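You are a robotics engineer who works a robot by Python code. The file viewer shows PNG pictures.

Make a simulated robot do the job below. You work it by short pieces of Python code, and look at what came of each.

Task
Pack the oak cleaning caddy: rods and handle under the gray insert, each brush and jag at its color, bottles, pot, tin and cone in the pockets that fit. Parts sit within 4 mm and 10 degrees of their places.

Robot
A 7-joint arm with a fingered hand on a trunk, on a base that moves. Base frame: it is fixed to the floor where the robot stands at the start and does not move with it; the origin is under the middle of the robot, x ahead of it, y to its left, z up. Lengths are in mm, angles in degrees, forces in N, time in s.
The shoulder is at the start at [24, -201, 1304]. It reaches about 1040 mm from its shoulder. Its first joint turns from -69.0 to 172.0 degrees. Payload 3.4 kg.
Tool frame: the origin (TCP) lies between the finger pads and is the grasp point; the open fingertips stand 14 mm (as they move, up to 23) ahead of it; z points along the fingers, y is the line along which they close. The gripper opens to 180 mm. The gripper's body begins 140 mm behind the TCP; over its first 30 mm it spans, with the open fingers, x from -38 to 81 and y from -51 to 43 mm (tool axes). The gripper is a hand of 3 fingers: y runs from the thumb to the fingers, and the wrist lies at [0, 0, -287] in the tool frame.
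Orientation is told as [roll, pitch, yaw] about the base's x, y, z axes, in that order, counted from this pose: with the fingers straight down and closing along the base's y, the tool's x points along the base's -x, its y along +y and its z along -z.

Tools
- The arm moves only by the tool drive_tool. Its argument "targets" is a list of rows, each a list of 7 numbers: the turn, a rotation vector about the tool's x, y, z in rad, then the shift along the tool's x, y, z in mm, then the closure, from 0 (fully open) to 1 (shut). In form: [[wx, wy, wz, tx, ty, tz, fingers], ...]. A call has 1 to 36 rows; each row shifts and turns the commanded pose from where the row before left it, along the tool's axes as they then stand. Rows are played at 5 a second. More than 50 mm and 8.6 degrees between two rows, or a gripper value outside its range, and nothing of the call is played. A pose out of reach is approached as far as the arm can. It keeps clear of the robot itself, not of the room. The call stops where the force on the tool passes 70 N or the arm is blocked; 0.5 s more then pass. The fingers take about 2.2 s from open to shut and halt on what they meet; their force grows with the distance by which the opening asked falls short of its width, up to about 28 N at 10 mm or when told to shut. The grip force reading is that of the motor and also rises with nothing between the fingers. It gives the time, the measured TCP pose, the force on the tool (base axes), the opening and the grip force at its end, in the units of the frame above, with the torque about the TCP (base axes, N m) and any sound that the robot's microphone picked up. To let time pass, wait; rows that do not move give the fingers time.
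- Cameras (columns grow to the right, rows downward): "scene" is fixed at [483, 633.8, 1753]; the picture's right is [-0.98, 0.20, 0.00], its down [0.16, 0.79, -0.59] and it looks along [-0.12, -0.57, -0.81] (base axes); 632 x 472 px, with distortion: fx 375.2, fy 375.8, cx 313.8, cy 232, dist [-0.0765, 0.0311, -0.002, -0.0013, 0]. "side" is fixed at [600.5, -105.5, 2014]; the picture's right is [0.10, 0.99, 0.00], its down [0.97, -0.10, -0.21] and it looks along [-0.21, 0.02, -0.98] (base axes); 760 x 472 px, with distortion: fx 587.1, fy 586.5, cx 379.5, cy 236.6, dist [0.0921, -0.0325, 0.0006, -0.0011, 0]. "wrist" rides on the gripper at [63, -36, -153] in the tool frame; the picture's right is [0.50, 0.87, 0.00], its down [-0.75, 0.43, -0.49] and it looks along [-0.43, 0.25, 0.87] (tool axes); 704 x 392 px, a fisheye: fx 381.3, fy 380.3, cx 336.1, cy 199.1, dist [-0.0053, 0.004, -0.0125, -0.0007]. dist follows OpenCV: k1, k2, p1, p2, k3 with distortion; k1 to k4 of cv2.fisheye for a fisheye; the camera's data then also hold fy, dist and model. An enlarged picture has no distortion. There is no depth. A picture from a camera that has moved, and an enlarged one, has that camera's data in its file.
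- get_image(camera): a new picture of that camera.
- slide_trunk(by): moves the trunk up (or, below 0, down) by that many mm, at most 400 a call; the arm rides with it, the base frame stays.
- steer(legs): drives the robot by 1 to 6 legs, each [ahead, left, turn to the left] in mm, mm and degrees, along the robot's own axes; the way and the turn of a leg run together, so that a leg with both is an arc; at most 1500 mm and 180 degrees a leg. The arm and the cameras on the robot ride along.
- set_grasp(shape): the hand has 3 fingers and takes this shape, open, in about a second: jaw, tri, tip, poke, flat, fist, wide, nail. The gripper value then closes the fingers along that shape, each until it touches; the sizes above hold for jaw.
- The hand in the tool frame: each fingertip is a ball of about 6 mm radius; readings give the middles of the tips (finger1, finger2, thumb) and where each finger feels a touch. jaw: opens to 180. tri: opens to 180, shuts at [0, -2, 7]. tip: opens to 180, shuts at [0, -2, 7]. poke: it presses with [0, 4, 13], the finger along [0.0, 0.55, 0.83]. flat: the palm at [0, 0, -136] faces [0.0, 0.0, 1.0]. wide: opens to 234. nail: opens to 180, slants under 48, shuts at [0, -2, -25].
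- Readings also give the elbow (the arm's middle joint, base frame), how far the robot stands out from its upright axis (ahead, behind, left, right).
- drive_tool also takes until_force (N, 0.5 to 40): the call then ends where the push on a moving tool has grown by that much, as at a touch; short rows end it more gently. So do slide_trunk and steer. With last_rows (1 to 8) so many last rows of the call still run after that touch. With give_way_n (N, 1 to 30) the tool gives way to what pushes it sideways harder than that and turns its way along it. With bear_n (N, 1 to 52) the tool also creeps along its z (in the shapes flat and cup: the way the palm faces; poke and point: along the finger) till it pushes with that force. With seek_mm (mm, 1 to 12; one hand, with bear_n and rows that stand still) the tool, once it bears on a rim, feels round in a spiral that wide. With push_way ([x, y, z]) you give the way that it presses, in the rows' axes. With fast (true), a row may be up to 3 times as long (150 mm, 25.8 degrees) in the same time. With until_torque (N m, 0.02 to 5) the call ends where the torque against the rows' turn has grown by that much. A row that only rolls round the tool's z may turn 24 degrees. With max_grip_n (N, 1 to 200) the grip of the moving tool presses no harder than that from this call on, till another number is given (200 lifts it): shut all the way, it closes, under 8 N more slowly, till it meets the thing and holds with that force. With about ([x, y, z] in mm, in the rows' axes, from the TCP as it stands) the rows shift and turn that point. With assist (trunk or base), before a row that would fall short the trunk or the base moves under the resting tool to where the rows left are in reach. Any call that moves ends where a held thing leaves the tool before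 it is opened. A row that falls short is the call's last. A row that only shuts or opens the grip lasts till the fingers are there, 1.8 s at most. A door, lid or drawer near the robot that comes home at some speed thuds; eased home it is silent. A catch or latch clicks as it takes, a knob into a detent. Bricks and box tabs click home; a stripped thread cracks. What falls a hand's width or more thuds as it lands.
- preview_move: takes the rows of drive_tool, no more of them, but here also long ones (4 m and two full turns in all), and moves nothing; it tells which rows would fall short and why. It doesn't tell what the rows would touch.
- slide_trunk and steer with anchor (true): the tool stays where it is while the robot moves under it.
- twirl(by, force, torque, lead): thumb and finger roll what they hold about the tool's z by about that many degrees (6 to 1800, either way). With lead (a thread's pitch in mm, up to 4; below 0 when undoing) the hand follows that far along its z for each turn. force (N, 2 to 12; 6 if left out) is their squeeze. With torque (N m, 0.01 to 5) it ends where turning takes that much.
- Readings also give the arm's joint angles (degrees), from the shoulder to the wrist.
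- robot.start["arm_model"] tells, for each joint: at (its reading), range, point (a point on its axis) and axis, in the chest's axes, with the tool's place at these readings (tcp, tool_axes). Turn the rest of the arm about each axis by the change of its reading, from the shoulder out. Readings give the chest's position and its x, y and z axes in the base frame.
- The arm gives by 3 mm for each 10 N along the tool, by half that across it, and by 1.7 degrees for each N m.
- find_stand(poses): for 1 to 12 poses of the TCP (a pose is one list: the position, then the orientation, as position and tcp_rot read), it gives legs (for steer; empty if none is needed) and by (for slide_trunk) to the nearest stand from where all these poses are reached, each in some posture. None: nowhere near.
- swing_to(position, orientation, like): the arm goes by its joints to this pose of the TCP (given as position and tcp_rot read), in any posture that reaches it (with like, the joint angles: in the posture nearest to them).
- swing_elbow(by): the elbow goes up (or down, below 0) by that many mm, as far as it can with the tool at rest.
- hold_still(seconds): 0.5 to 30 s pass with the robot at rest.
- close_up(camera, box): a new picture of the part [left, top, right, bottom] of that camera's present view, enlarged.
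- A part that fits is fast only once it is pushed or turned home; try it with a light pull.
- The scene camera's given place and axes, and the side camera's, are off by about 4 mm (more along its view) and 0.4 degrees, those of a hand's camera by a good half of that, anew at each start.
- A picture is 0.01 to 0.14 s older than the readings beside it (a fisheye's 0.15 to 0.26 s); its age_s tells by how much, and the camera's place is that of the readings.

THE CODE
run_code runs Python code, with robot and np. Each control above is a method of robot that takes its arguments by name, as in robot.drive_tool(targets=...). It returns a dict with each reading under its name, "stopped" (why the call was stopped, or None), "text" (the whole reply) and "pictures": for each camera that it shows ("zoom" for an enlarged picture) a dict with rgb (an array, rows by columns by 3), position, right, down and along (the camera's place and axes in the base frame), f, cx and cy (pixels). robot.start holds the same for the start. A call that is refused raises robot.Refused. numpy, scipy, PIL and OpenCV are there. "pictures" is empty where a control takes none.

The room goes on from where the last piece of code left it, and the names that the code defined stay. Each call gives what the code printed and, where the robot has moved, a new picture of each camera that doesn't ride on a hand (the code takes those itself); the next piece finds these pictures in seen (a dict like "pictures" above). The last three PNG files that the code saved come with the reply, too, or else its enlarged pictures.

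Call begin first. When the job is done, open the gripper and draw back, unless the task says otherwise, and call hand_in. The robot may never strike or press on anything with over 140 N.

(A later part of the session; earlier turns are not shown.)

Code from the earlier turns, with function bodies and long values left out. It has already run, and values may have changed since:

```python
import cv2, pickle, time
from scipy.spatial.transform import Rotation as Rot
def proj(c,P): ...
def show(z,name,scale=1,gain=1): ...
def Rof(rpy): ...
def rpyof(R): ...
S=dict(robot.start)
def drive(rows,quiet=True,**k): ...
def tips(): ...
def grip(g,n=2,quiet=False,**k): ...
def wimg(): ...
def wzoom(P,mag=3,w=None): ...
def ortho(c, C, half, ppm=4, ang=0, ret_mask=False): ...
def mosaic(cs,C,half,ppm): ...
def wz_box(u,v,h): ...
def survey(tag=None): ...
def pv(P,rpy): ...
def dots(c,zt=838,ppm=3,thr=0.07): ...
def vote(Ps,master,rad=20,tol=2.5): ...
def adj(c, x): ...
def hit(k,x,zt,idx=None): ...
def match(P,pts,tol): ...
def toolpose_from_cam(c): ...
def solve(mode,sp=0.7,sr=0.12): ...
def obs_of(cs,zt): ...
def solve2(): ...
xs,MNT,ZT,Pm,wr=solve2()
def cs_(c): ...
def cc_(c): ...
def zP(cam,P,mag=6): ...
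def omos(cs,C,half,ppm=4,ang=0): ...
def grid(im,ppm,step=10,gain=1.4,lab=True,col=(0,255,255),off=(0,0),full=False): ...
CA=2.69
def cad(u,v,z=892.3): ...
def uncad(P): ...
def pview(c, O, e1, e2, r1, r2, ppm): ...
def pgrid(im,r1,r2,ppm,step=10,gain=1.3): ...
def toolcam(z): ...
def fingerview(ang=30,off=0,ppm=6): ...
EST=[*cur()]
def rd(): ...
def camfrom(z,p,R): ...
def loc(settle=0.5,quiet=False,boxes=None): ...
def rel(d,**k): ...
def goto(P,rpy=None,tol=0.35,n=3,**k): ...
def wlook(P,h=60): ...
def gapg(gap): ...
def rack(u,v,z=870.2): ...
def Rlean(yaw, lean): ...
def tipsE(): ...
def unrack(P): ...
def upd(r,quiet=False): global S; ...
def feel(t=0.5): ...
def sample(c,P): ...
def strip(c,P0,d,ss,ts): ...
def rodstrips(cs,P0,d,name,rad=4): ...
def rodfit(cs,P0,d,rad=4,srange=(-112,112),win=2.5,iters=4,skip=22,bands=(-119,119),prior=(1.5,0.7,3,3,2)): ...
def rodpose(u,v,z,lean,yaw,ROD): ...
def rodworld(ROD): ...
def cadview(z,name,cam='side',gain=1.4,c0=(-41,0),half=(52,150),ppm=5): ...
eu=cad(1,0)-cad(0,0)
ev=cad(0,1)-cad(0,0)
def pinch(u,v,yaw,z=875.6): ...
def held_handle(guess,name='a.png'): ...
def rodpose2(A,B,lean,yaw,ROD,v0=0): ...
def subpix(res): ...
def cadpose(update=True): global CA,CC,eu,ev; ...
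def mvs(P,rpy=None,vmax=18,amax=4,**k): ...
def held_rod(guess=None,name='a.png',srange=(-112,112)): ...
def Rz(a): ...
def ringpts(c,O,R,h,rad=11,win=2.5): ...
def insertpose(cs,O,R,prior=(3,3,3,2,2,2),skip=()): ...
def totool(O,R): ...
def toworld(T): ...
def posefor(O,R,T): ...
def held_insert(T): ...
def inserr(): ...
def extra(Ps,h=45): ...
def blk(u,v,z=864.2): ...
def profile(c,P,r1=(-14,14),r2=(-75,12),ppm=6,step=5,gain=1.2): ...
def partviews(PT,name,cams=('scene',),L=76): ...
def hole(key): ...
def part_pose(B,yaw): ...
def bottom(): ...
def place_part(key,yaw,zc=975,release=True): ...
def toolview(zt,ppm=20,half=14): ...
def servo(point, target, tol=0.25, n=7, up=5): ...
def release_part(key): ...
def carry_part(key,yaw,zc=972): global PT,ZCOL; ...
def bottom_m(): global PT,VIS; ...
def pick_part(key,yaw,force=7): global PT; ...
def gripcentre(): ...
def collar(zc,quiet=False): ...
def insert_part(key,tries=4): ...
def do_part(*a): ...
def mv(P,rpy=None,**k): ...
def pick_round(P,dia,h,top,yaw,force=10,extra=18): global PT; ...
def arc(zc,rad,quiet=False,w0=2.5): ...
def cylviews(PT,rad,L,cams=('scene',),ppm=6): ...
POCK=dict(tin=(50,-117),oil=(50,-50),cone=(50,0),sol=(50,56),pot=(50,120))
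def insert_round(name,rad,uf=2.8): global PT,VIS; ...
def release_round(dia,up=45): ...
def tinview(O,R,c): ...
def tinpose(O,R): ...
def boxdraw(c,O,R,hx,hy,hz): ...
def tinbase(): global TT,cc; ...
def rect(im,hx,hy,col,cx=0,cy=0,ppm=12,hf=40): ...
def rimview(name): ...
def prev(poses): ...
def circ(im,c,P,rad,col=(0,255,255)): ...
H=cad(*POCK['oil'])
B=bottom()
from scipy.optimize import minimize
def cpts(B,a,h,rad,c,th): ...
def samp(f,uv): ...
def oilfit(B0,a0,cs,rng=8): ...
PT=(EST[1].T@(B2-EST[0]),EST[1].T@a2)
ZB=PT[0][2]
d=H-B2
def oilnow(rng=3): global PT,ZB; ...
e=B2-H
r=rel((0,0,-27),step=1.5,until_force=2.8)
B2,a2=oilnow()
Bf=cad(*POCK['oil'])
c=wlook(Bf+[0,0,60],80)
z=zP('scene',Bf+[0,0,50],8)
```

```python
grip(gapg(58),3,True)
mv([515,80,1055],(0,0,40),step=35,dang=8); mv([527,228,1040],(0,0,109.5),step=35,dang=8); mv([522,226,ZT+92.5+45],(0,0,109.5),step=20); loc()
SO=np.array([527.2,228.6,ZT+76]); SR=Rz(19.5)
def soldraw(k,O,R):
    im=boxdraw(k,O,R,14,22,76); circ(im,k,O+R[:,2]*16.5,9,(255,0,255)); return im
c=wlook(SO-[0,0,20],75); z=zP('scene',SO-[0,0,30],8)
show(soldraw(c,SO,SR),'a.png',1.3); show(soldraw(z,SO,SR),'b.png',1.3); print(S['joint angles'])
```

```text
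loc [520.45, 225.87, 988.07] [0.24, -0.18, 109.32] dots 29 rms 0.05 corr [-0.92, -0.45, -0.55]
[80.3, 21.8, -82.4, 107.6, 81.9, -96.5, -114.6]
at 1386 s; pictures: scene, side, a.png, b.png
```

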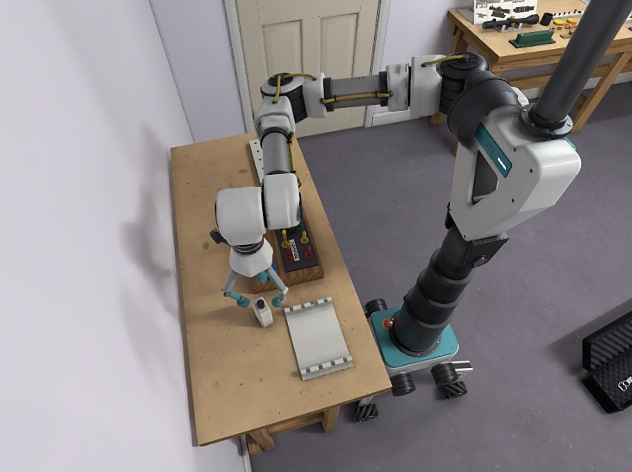

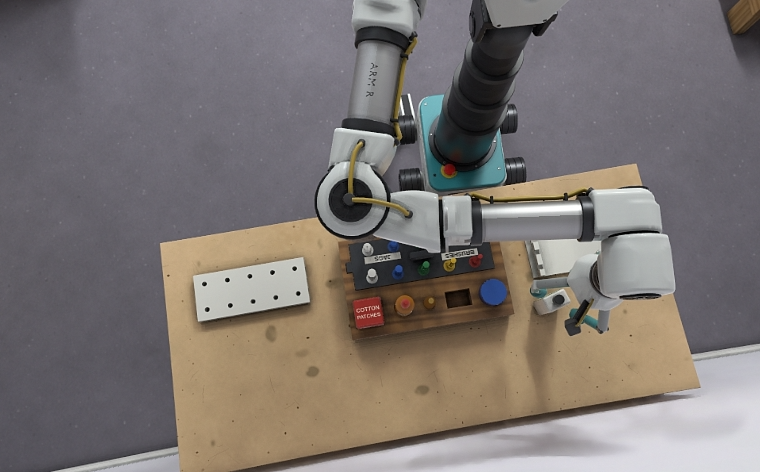

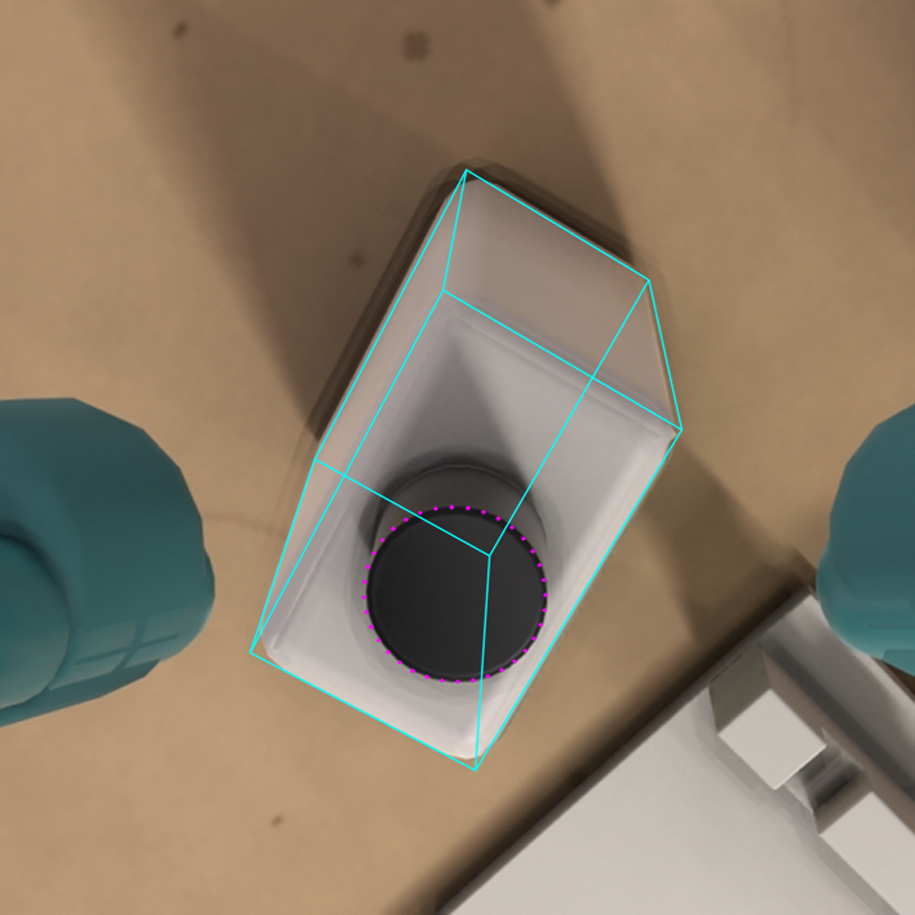

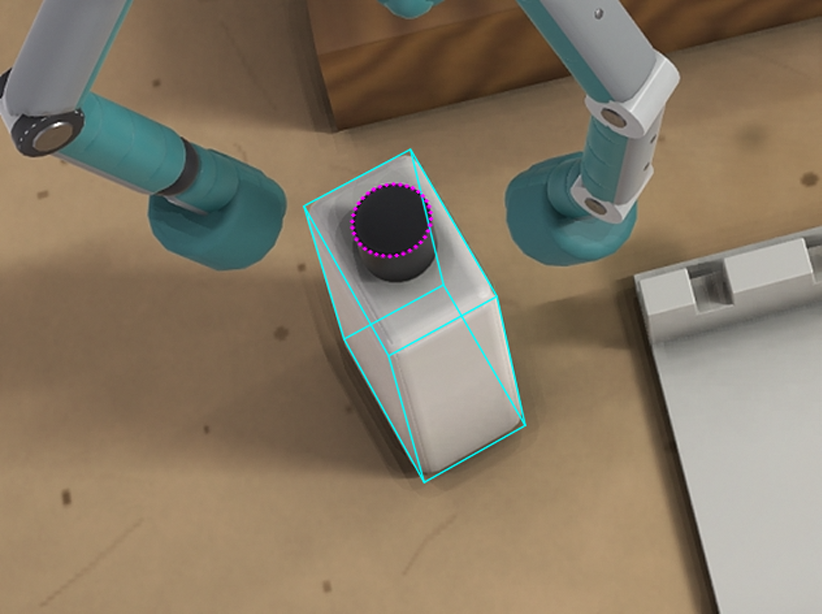

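```python
Rg=Rof((0,0,109.5)); Pg=np.array([SO[0],SO[1],ZT+56])+Rg[:,1]*5.7
mv(Pg+[0,0,58],Rg,step=10); loc(quiet=True)
r=mv(Pg+[0,0,9],Rg,step=5,until_force=2.5); print(r['stopped']); loc(quiet=True)
if not r['stopped']:
    servo(lambda:EST[0]+EST[1][:,2]*7,Pg,tol=0.4,n=5,up=3)
    grip(gapg(45),3,True,max_grip_n=7); feel(); grip(1.0,5,True); feel(1); loc(0,True)
    c=wlook(SO-[0,0,20],110); z=zP('scene',SO-[0,0,30],8)
    show(soldraw(c,SO,SR),'a.png',1.3); show(soldraw(z,SO,SR),'b.png',1.3)
```

```text
None
  servo err [-0.07, 0.11, 0.29] tries 2
  gap 46.1 gf 0.1 tips [[25.2, 14.2, 7.0], [-25.2, 15.1, 7.0], [-0.2, -29.5, 7.3]] touch None F [-0.36, 0.13, 0.09] T [0.0, 0.01, 0.0] 
  gap 38.3 gf 6.7 tips [[17.1, 12.9, 6.1], [-16.9, 11.6, 5.9], [0.3, -27.0, 7.4]] touch [[17.2, 6.9, 6.2], [-16.8, 7.1, 6.8], [0.3, -23.4, 6.9]] F [-0.02, 0.17, 0.12] T [-0.03, 0.03, -0.01]
at 1398 s; pictures: scene, side, a.png, b.png
```

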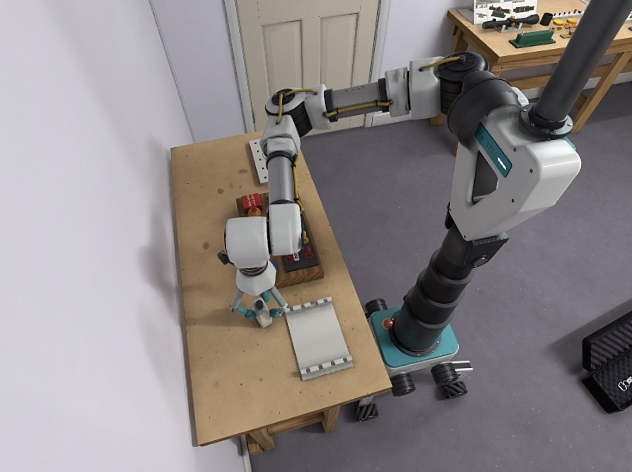

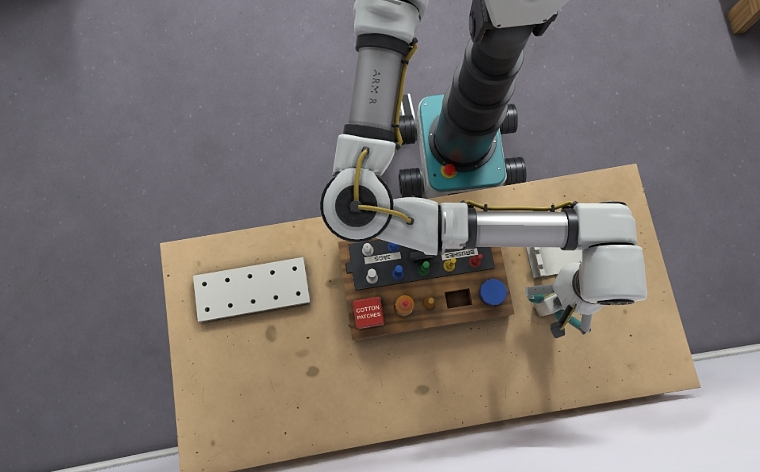

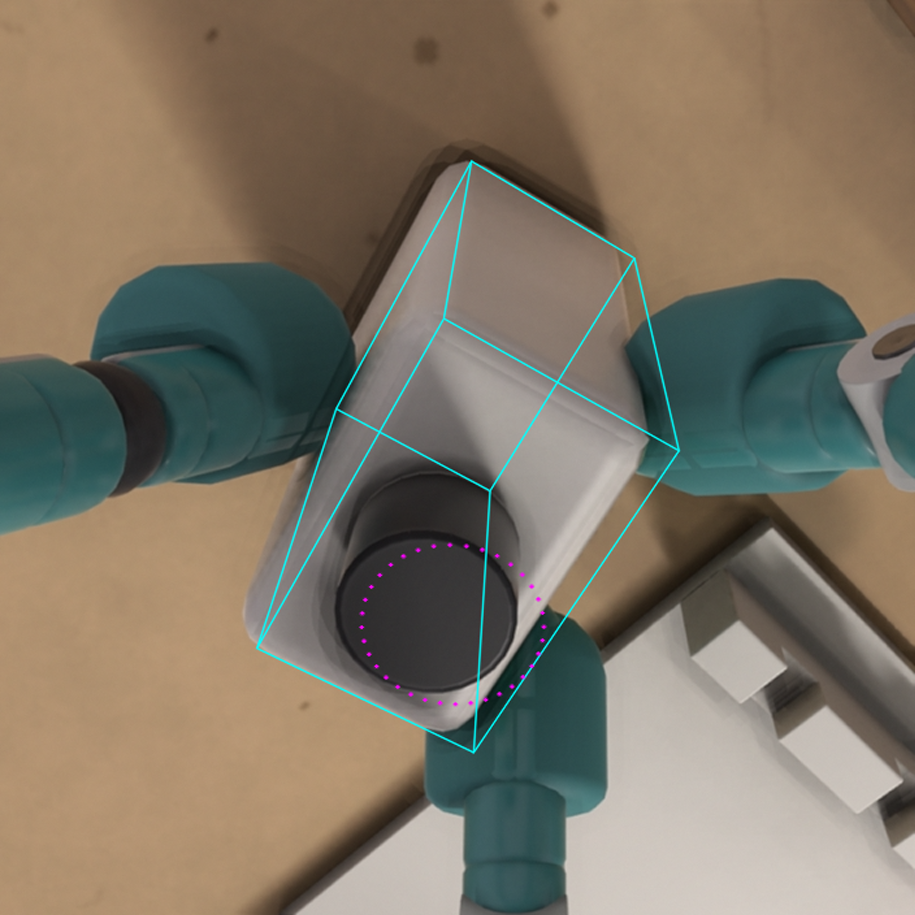

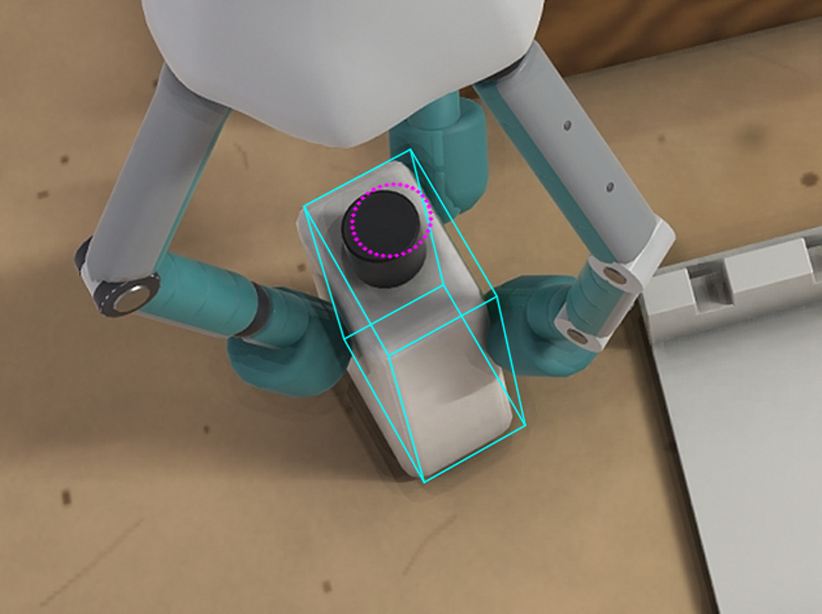

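```python
def solsil(O,R,k,rho=3.0,base=True):
    # silhouette points and their outward normals; O = middle of the body's top
    C=O-R[:,2]*38; hs=np.array([14,22,38.])-rho; cam=R.T@(np.array(k['position'])-C); P=[];N=[]
    for ax in range(3):
        i,j=[q for q in range(3) if q!=ax]
        for si in(-1,1):
            for sj in(-1,1):
                if not base and ax!=2 and sj<0: continue
                p=np.zeros(3); p[i]=si*hs[i]; p[j]=sj*hs[j]; d=cam-p; d[ax]=0; D=np.linalg.norm(d); d/=D
                t=np.zeros(3); t[i]=-d[j]; t[j]=d[i]
                for s in(-1,1):
                    n=s*t*np.sqrt(1-(rho/D)**2)+d*rho/D
                    if n[i]*si>=0 and n[j]*sj>=0:
                        for a in np.arange(-hs[ax]+1,hs[ax],1.5):
                            if not base and ax==2 and a<-12: continue
                            q=p+rho*n; q[ax]=a; P.append(q); N.append(n)
    t=np.radians(np.arange(0,360,6.)); n=np.c_[np.cos(t),np.sin(t),0*t]
    P=np.vstack([P,n*9+[0,0,54.5]]); N=np.vstack([N,n]); return P,N
def solfit(O0,R0,cs,base=True,name=None):
    fs=[cv2.GaussianBlur(k['rgb'].astype(np.float32),(0,0),1.0) for k in cs]; PN=[solsil(O0,R0,k,base=base) for k in cs]; C0=O0-R0[:,2]*38
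    def pose(x): R=R0@Rot.from_rotvec(x[3:]/35).as_matrix(); return C0+x[:3],R
    def sc(x,d):
        C,R=pose(x); s=0
        for k,f,(P,N),w in zip(cs,fs,PN,(1,0.6,0.6)):
            s+=w*np.sqrt(np.minimum(np.linalg.norm(samp(f,proj(k,C+(P-d*N)@R.T))-samp(f,proj(k,C+(P+d*N)@R.T)),axis=1),50)).mean()
        return -s
    best=[]; rs=np.random.RandomState(0)
    for t in range(5):
        x=rs.randn(6)*[1,1,1.5,.4,.4,.4]*(t>0)
        for d in(1.5,0.7,0.3):
            r=minimize(sc,x,args=(d,),method='Nelder-Mead',options=dict(initial_simplex=x+np.vstack([np.zeros(6),np.eye(6)*d]),xatol=0.02,fatol=0.002,maxfev=350)); x=r.x
        best.append((r.fun,x))
    best.sort(key=lambda q:q[0]); print('  fits',[round(float(b[0]),2) for b in best],best[0][1].round(2).tolist())
    C,R=pose(best[0][1]); O=C+R[:,2]*38; ims=[]
    for k in cs:
        im=k['rgb'].copy(); P,N=solsil(O,R,k,base=base)
        for u,v in proj(k,C+P@R.T): cv2.circle(im,(int(u*16),int(v*16)),16,(0,255,255),-1,cv2.LINE_AA,4)
        ims.append(cv2.resize(im,(int(im.shape[1]*700/im.shape[0]),700)))
    if name: show(np.hstack(ims),name)
    return O,R
def solnow(name='a.png',base=True):
    global TS
    O,R=toworld(TS); cs=[wlook(O-[0,0,20],110),zP('scene',O-[0,0,30],8)]
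    O,R=solfit(O,R,cs,base,name); TS=totool(O,R); B=O-R[:,2]*76
    print('  base',B.round(2).tolist(),'rot',Rot.from_matrix(R).as_euler('xyz',degrees=True).round(2).tolist(),'top in tool',TS[0].round(2).tolist()); return B,R
grip(1.0,3,True,max_grip_n=12); feel(1); loc(0,True)
TS=totool(SO-Rg[:,1]*2.7,SR); solnow('a.png')
rel((0,0,6),step=2); feel(1.5); loc(0,True); solnow('b.png')
```

```text
gap 36.7 gf 11.4 tips [[11.4, 9.2, 5.3], [-11.8, 8.6, 4.8], [0.2, -27.7, 7.2]] touch [[11.7, 6.7, 4.6], [-11.7, 6.3, 5.2], [0.3, -24.2, 6.7]] F [0.06, -0.09, -0.12] T [0.03, 0.07, 0.0] 
  fits [-8.45, -8.45, -8.36, -8.24, -8.06] [-0.06, -0.21, 1.05, -0.13, 1.67, -0.11]
  base [528.02, 228.55, 850.31] rot [-0.22, 2.73, 19.31] top in tool [-0.1, -9.98, -14.64]
  gap 37.1 gf 12.2 tips [[11.7, 9.1, 5.0], [-12.9, 8.7, 5.3], [0.2, -27.7, 7.2]] touch [[12.9, 4.6, 5.1], [-12.4, 4.8, 4.1], [-0.1, -24.8, 6.4]] F [0.14, 0.15, -1.25] T [0.03, 0.01, -0.06] 
  fits [-8.06, -7.7, -7.67, -7.66, -7.64] [0.55, 0.07, -0.71, -0.64, -0.19, 0.06]
  base [528.32, 228.02, 855.78] rot [-1.28, 2.42, 19.4] top in tool [-0.68, -10.31, -13.92]
at 1403 s; pictures: scene, side, a.png, b.png
```

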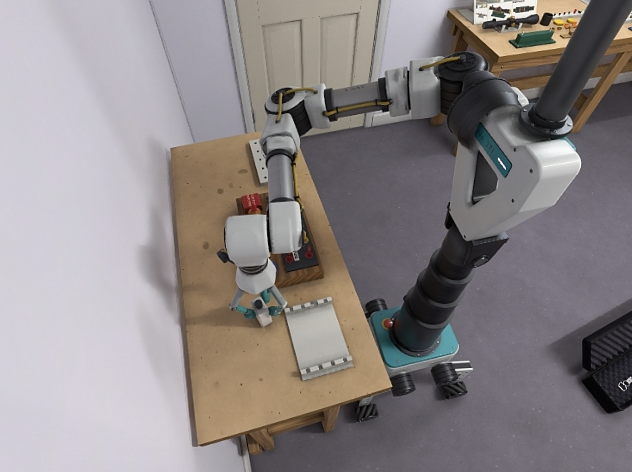

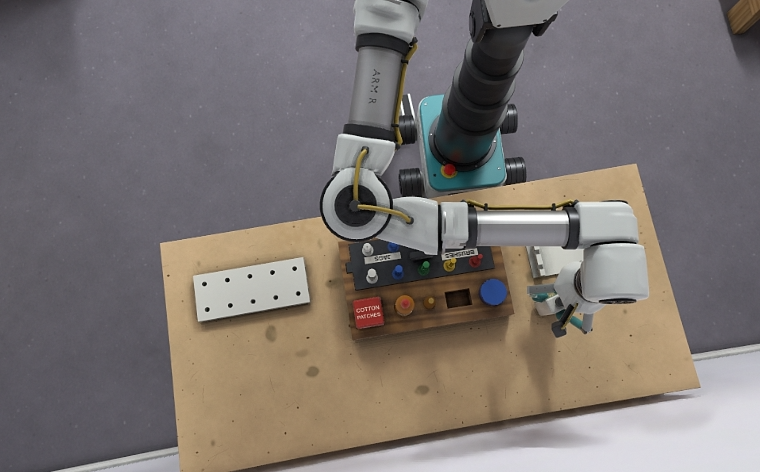

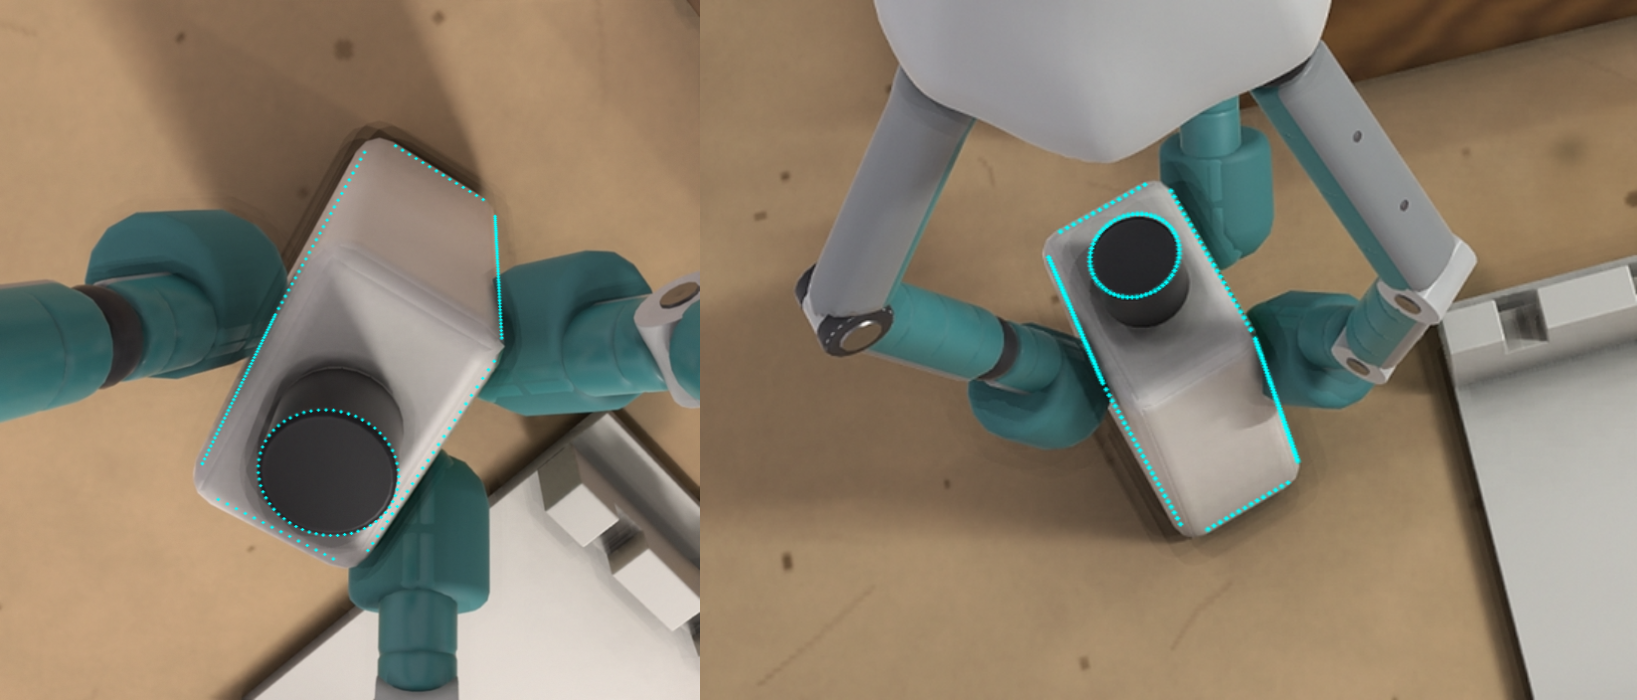

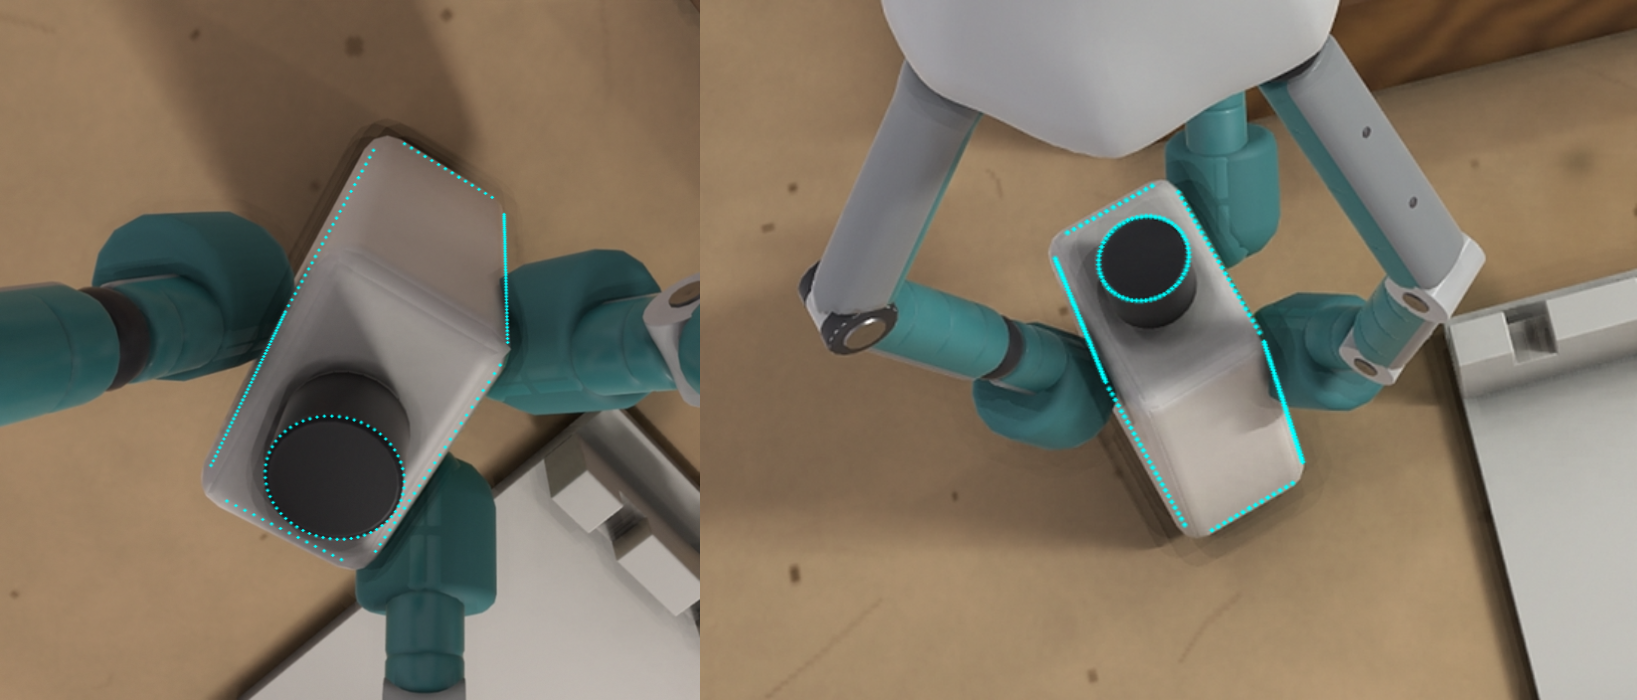

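```python
H=cad(*POCK['sol'])
mvs(EST[0]+[0,0,30],vmax=10); feel(1.5); loc(0,True); z0=TS[0][2]; solnow('a.png')
if abs(TS[0][2]-z0)<2:
    mvs(EST[0]+[0,0,52],vmax=10)
    Pt,Rt=posefor(H+[0,0,76+45],Rz(CA),TS); print(Pt,rpyof(Rt))
    mvs(Pt,Rt,vmax=12,amax=2); feel(0.5); loc(0,True); B,R=solnow('b.png'); print(B-H)
```

```text
gap 37.0 gf 11.7 tips [[13.4, 8.7, 5.4], [-12.9, 8.7, 5.3], [0.2, -27.7, 7.2]] touch [[13.2, 6.5, 5.9], [-12.8, 5.6, 4.5], [0.0, -24.6, 6.7]] F [-0.15, 0.05, -0.82] T [0.03, 0.05, 0.01] 
  fits [-8.03, -7.95, -7.87, -7.86, -7.81] [-0.47, 0.54, 0.15, 0.8, 0.09, -0.1]
  base [528.19, 229.03, 886.17] rot [0.03, 2.56, 19.24] top in tool [-0.48, -10.13, -14.08]
[493.1  53.4 998.8] [-2.7  0.  93.4]
  gap 37.0 gf 11.5 tips [[13.4, 8.7, 5.4], [-12.9, 8.7, 5.3], [0.2, -27.7, 7.2]] touch [[13.0, 6.0, 5.1], [-13.6, 4.7, 4.9], [-0.9, -23.9, 7.2]] F [0.42, -0.16, -1.18] T [0.0, -0.02, 0.0] 
  fits [-8.79, -8.78, -8.61, -8.08, -7.95] [1.24, -1.12, 0.41, -0.48, -0.71, -1.04]
  base [503.57, 51.86, 937.85] rot [-0.72, -1.1, 1.19] top in tool [0.18, -10.56, -14.46]
[ 1.1 -2.6 45.6]
at 1414 s; pictures: scene, side, a.png, b.png
```

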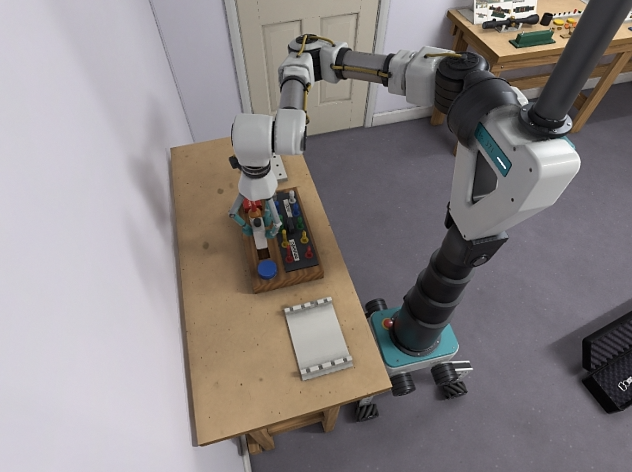

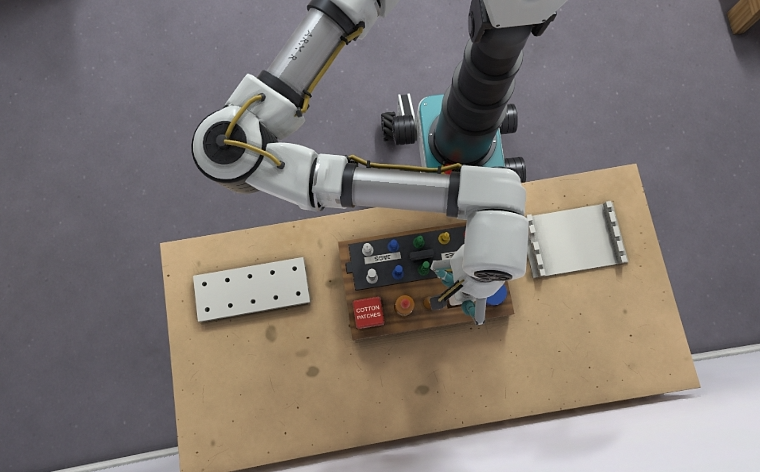

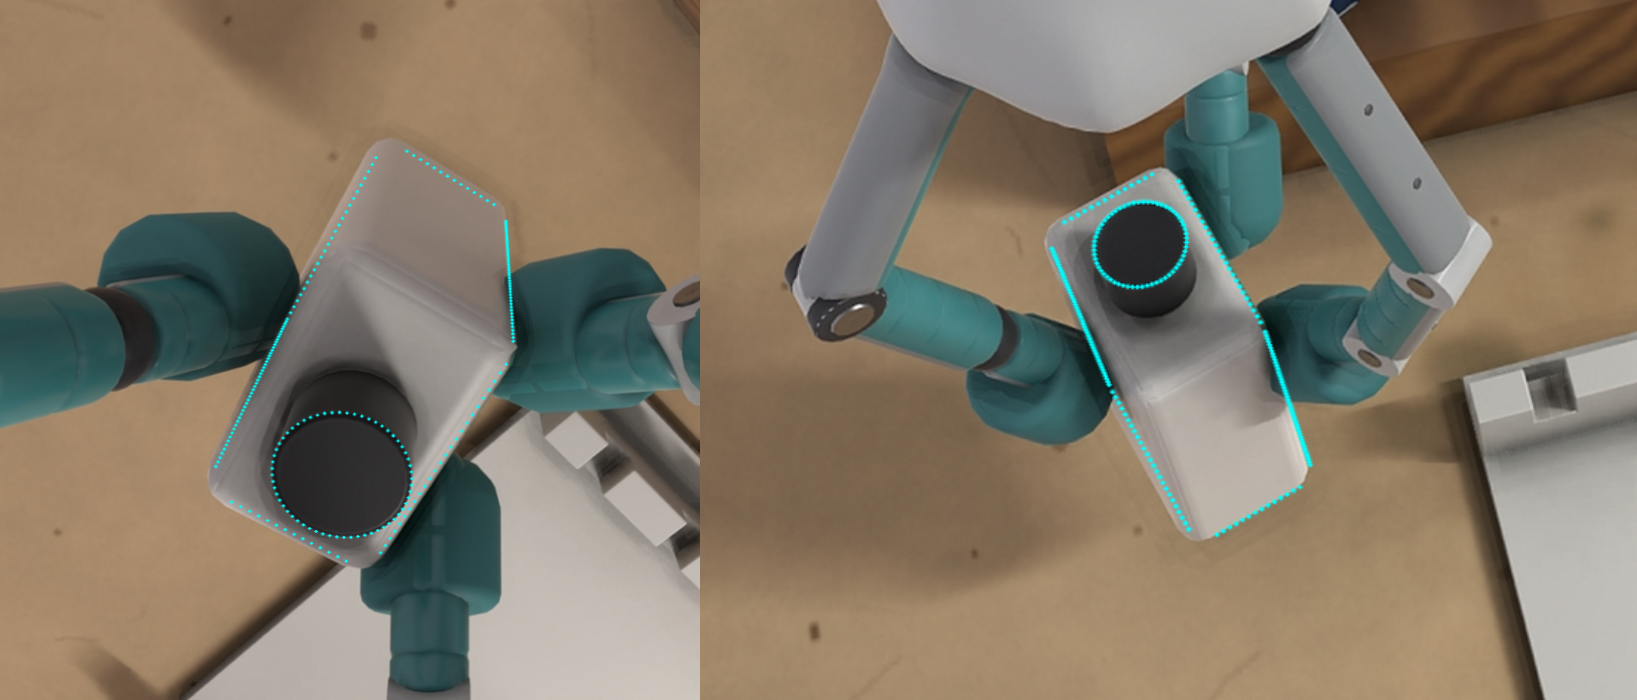

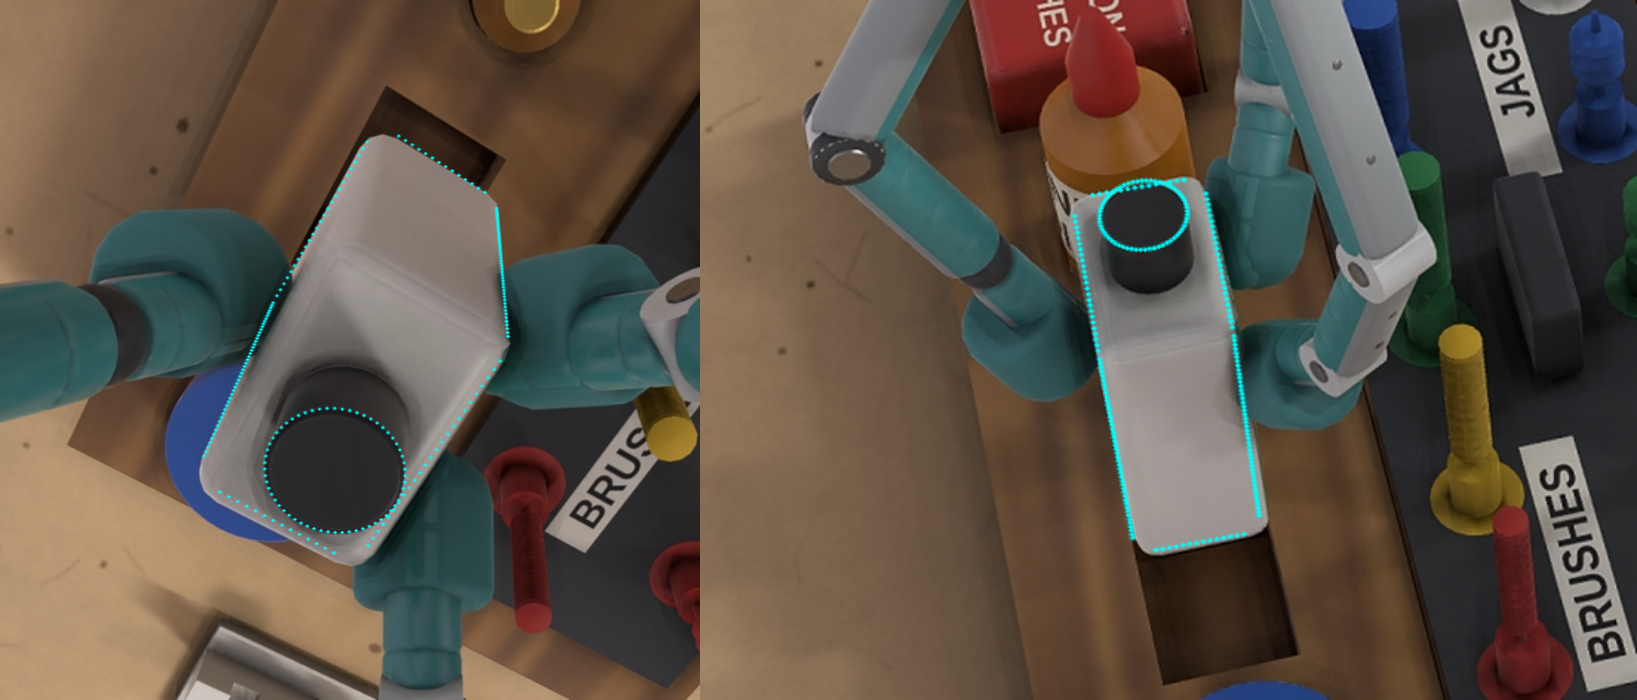

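```python
_solsil=solsil; GROW=[0.0]; RHO=[3.0]
def solsil(O,R,k,rho=None,base=True):
    P,N=_solsil(O,R,k,RHO[0],base); P=P.copy(); P[:-60]+=GROW[0]*N[:-60]; return P,N
O,R=toworld(TS); cs=[wlook(O-[0,0,20],110),zP('scene',O-[0,0,30],8)]
for g,rho in((0.3,3),(0.6,3),(0.9,3),(0,2),(0.3,2),(0,1)):
    GROW[0]=g; RHO[0]=rho; print(g,rho); O2,R2=solfit(O,R,cs); print('    ',(O2-R2[:,2]*76-H).round(2),Rot.from_matrix(R2).as_euler('xyz',degrees=True).round(2).tolist())
```

```text
0.3 3
  fits [-9.37, -9.19, -9.04, -9.0, -8.57] [-0.29, 0.42, 0.68, 0.33, 0.26, 0.76]
     [ 0.5 -1.8 46.2] [-0.2, -0.66, 2.42]
0.6 3
  fits [-9.81, -9.81, -9.81, -9.67, -7.57] [-0.26, 0.73, 0.34, 0.42, 0.25, 0.83]
     [ 0.5 -1.4 45.9] [-0.05, -0.68, 2.54]
0.9 3
  fits [-9.76, -9.76, -9.76, -9.76, -7.86] [-0.23, 0.66, 0.31, 0.39, 0.27, 1.27]
     [ 0.5 -1.5 45.9] [-0.12, -0.65, 3.26]
0 2
  fits [-8.93, -8.8, -8.61, -8.58, -7.44] [-0.04, 0.44, 0.22, 0.21, 0.04, 0.1]
     [ 1.  -1.9 45.8] [-0.39, -1.04, 1.34]
0.3 2
  fits [-9.7, -9.7, -9.63, -9.63, -8.02] [-0.27, 0.63, 0.35, 0.39, 0.29, 0.81]
     [ 0.5 -1.5 45.9] [-0.1, -0.62, 2.5]
0 1
  fits [-9.1, -9.1, -9.1, -8.87, -7.35] [0.0, 0.58, 0.32, 0.35, 0.04, 0.6]
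     [ 1.  -1.6 45.9] [-0.17, -1.03, 2.16]
at 1414 s; pictures: 4502_zoom.png, 4503_zoom.png
```

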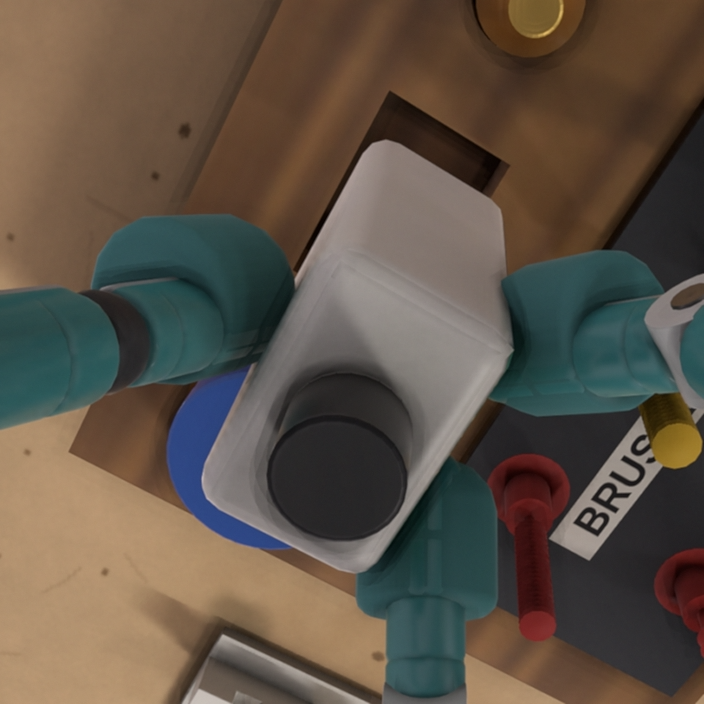

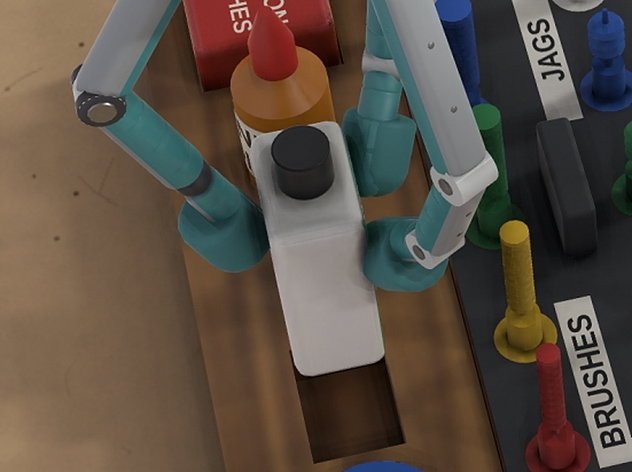

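```python
GROW[0]=0.6; RHO[0]=3; O2,R2=solfit(O,R,cs); TS=totool(O2,R2)
Pt,Rt=posefor(H+[0,0,76+7],Rz(CA),TS); r=mv(Pt,Rt,step=4,until_force=2.8); print(r['stopped']); loc(quiet=True); B,R=solnow('a.png'); print(B-H)
def solbase():
    O,R=toworld(TS); return O-R[:,2]*76
e=servo(solbase,H+[0,0,2.5],tol=0.35,n=5,up=4); B,R=solnow('a.png'); print((B-H).round(2))
ims=[]
for k in(wlook(H,110),zP('scene',H+[0,0,10],10)):
    im=pview(k,H,ev,eu,(-40,40),(-40,40),9).copy(); im=np.clip(im.astype(float)*1.5,0,255).astype(np.uint8)
    rect(im,24,16,(0,255,0),ppm=9); ims.append(im)
show(np.hstack(ims),'b.png')
```

```text
fits [-9.81, -9.81, -9.81, -9.67, -7.57] [-0.26, 0.73, 0.34, 0.42, 0.25, 0.83]
None
  fits [-9.95, -9.95, -9.94, -9.91, -9.9] [-0.15, 0.0, -0.03, 0.01, 0.07, 0.28]
  base [502.07, 54.77, 897.87] rot [0.28, 0.25, 3.44] top in tool [-0.11, -10.54, -14.78]
[-0.5  0.3  5.6]
  servo err [0.03, -0.34, -0.31] tries 4
  fits [-9.87, -9.43, -9.4, -9.4, -9.35] [0.14, -0.15, -0.71, -0.28, -0.1, 0.28]
  base [502.83, 53.64, 893.78] rot [-0.18, 0.08, 3.91] top in tool [-0.25, -10.54, -14.07]
[ 0.3 -0.8  1.5]
at 1424 s; pictures: scene, side, a.png, b.png
```

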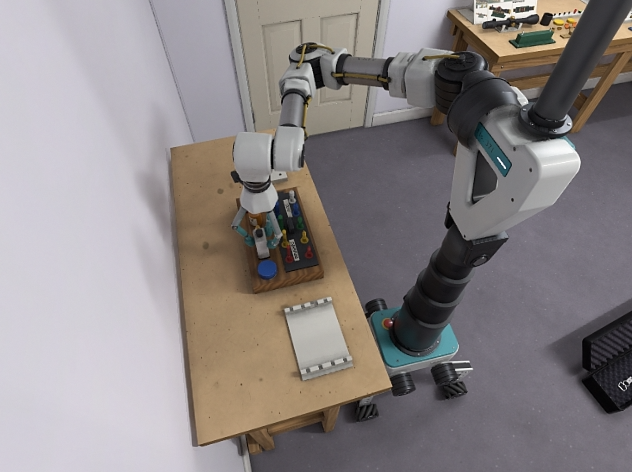

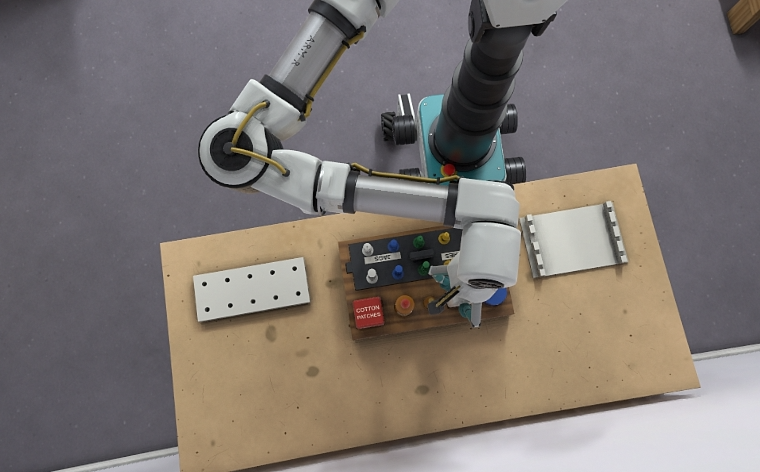

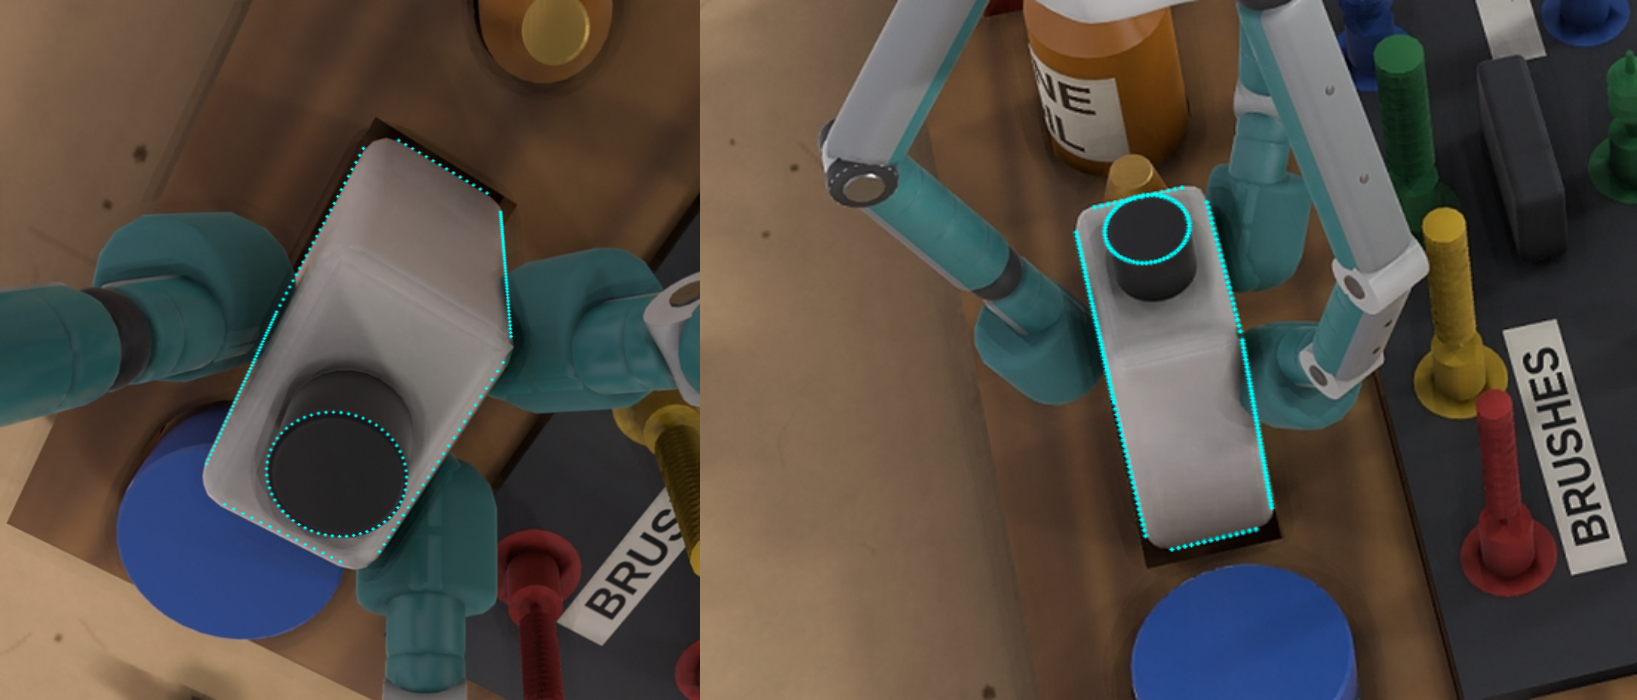

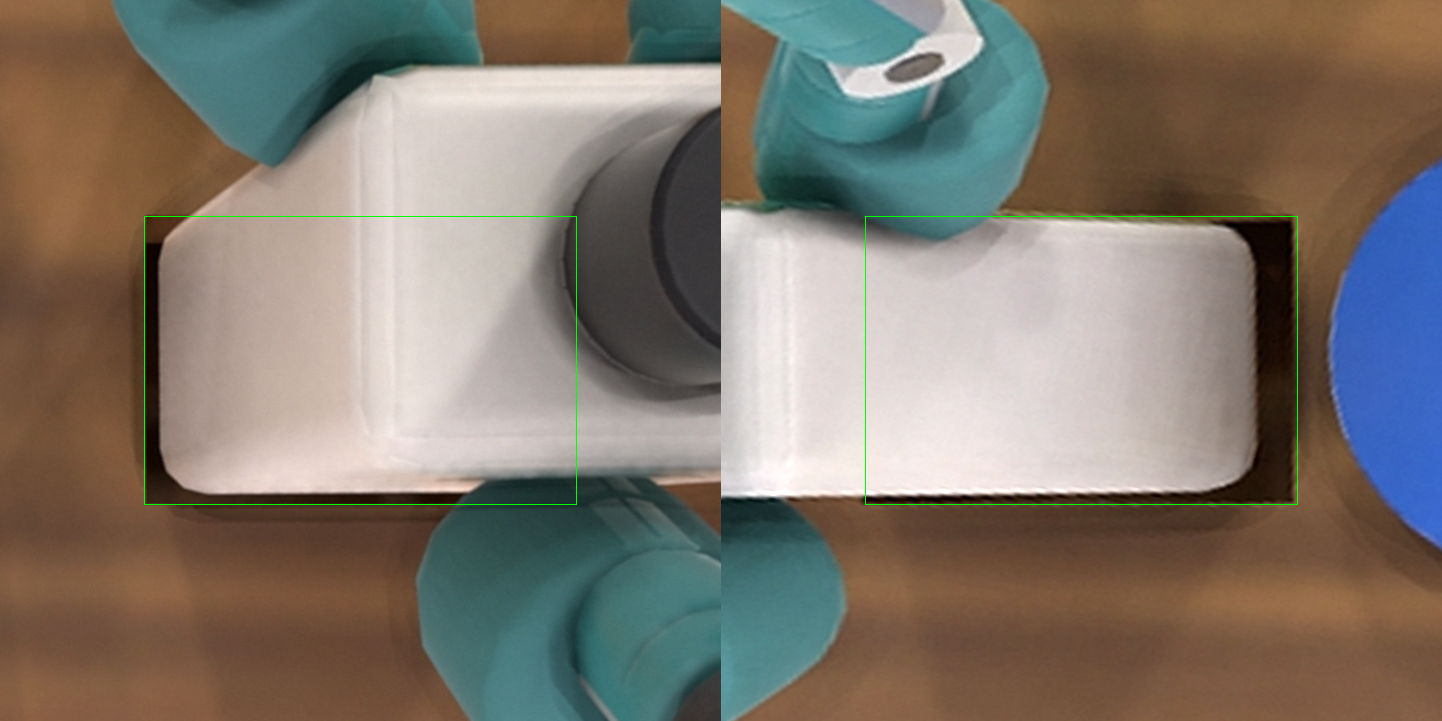

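```python
r=rel((0,0.4,-25),step=1.5,until_force=3.0); print(r['stopped']); feel(); loc(0,True); print((solbase()-H).round(2))
B,R=solnow('a.png',base=False); print((B-H).round(2))
```

```text
STOPPED stopped in row 17: the force on the tool changed by as much as was asked; the commanded pose now lies on the row's line, as far along as the tool got
stopped in row 17: the force on the tool changed by as much as was asked; the commanded pose now lies on the row's line, as far along as the tool got
  gap 36.9 gf 11.6 tips [[13.3, 9.9, 4.3], [-12.9, 8.7, 5.3], [0.2, -27.7, 7.2]] touch [[13.1, 6.1, 4.7], [-13.0, 4.5, 4.4], [-0.1, -23.4, 6.9]] F [-0.44, -0.13, 0.69] T [0.01, -0.01, -0.01] 
[  1.1  -0.2 -19.3]
  fits [-10.04, -10.0, -10.0, -9.68, -7.43] [-0.13, 1.92, 0.49, 1.38, -0.23, -0.48]
  base [503.71, 57.66, 873.51] rot [2.07, -0.35, 3.11] top in tool [-0.68, -10.29, -14.54]
[  1.2   3.2 -18.8]
at 1428 s; pictures: scene, side, a.png
```

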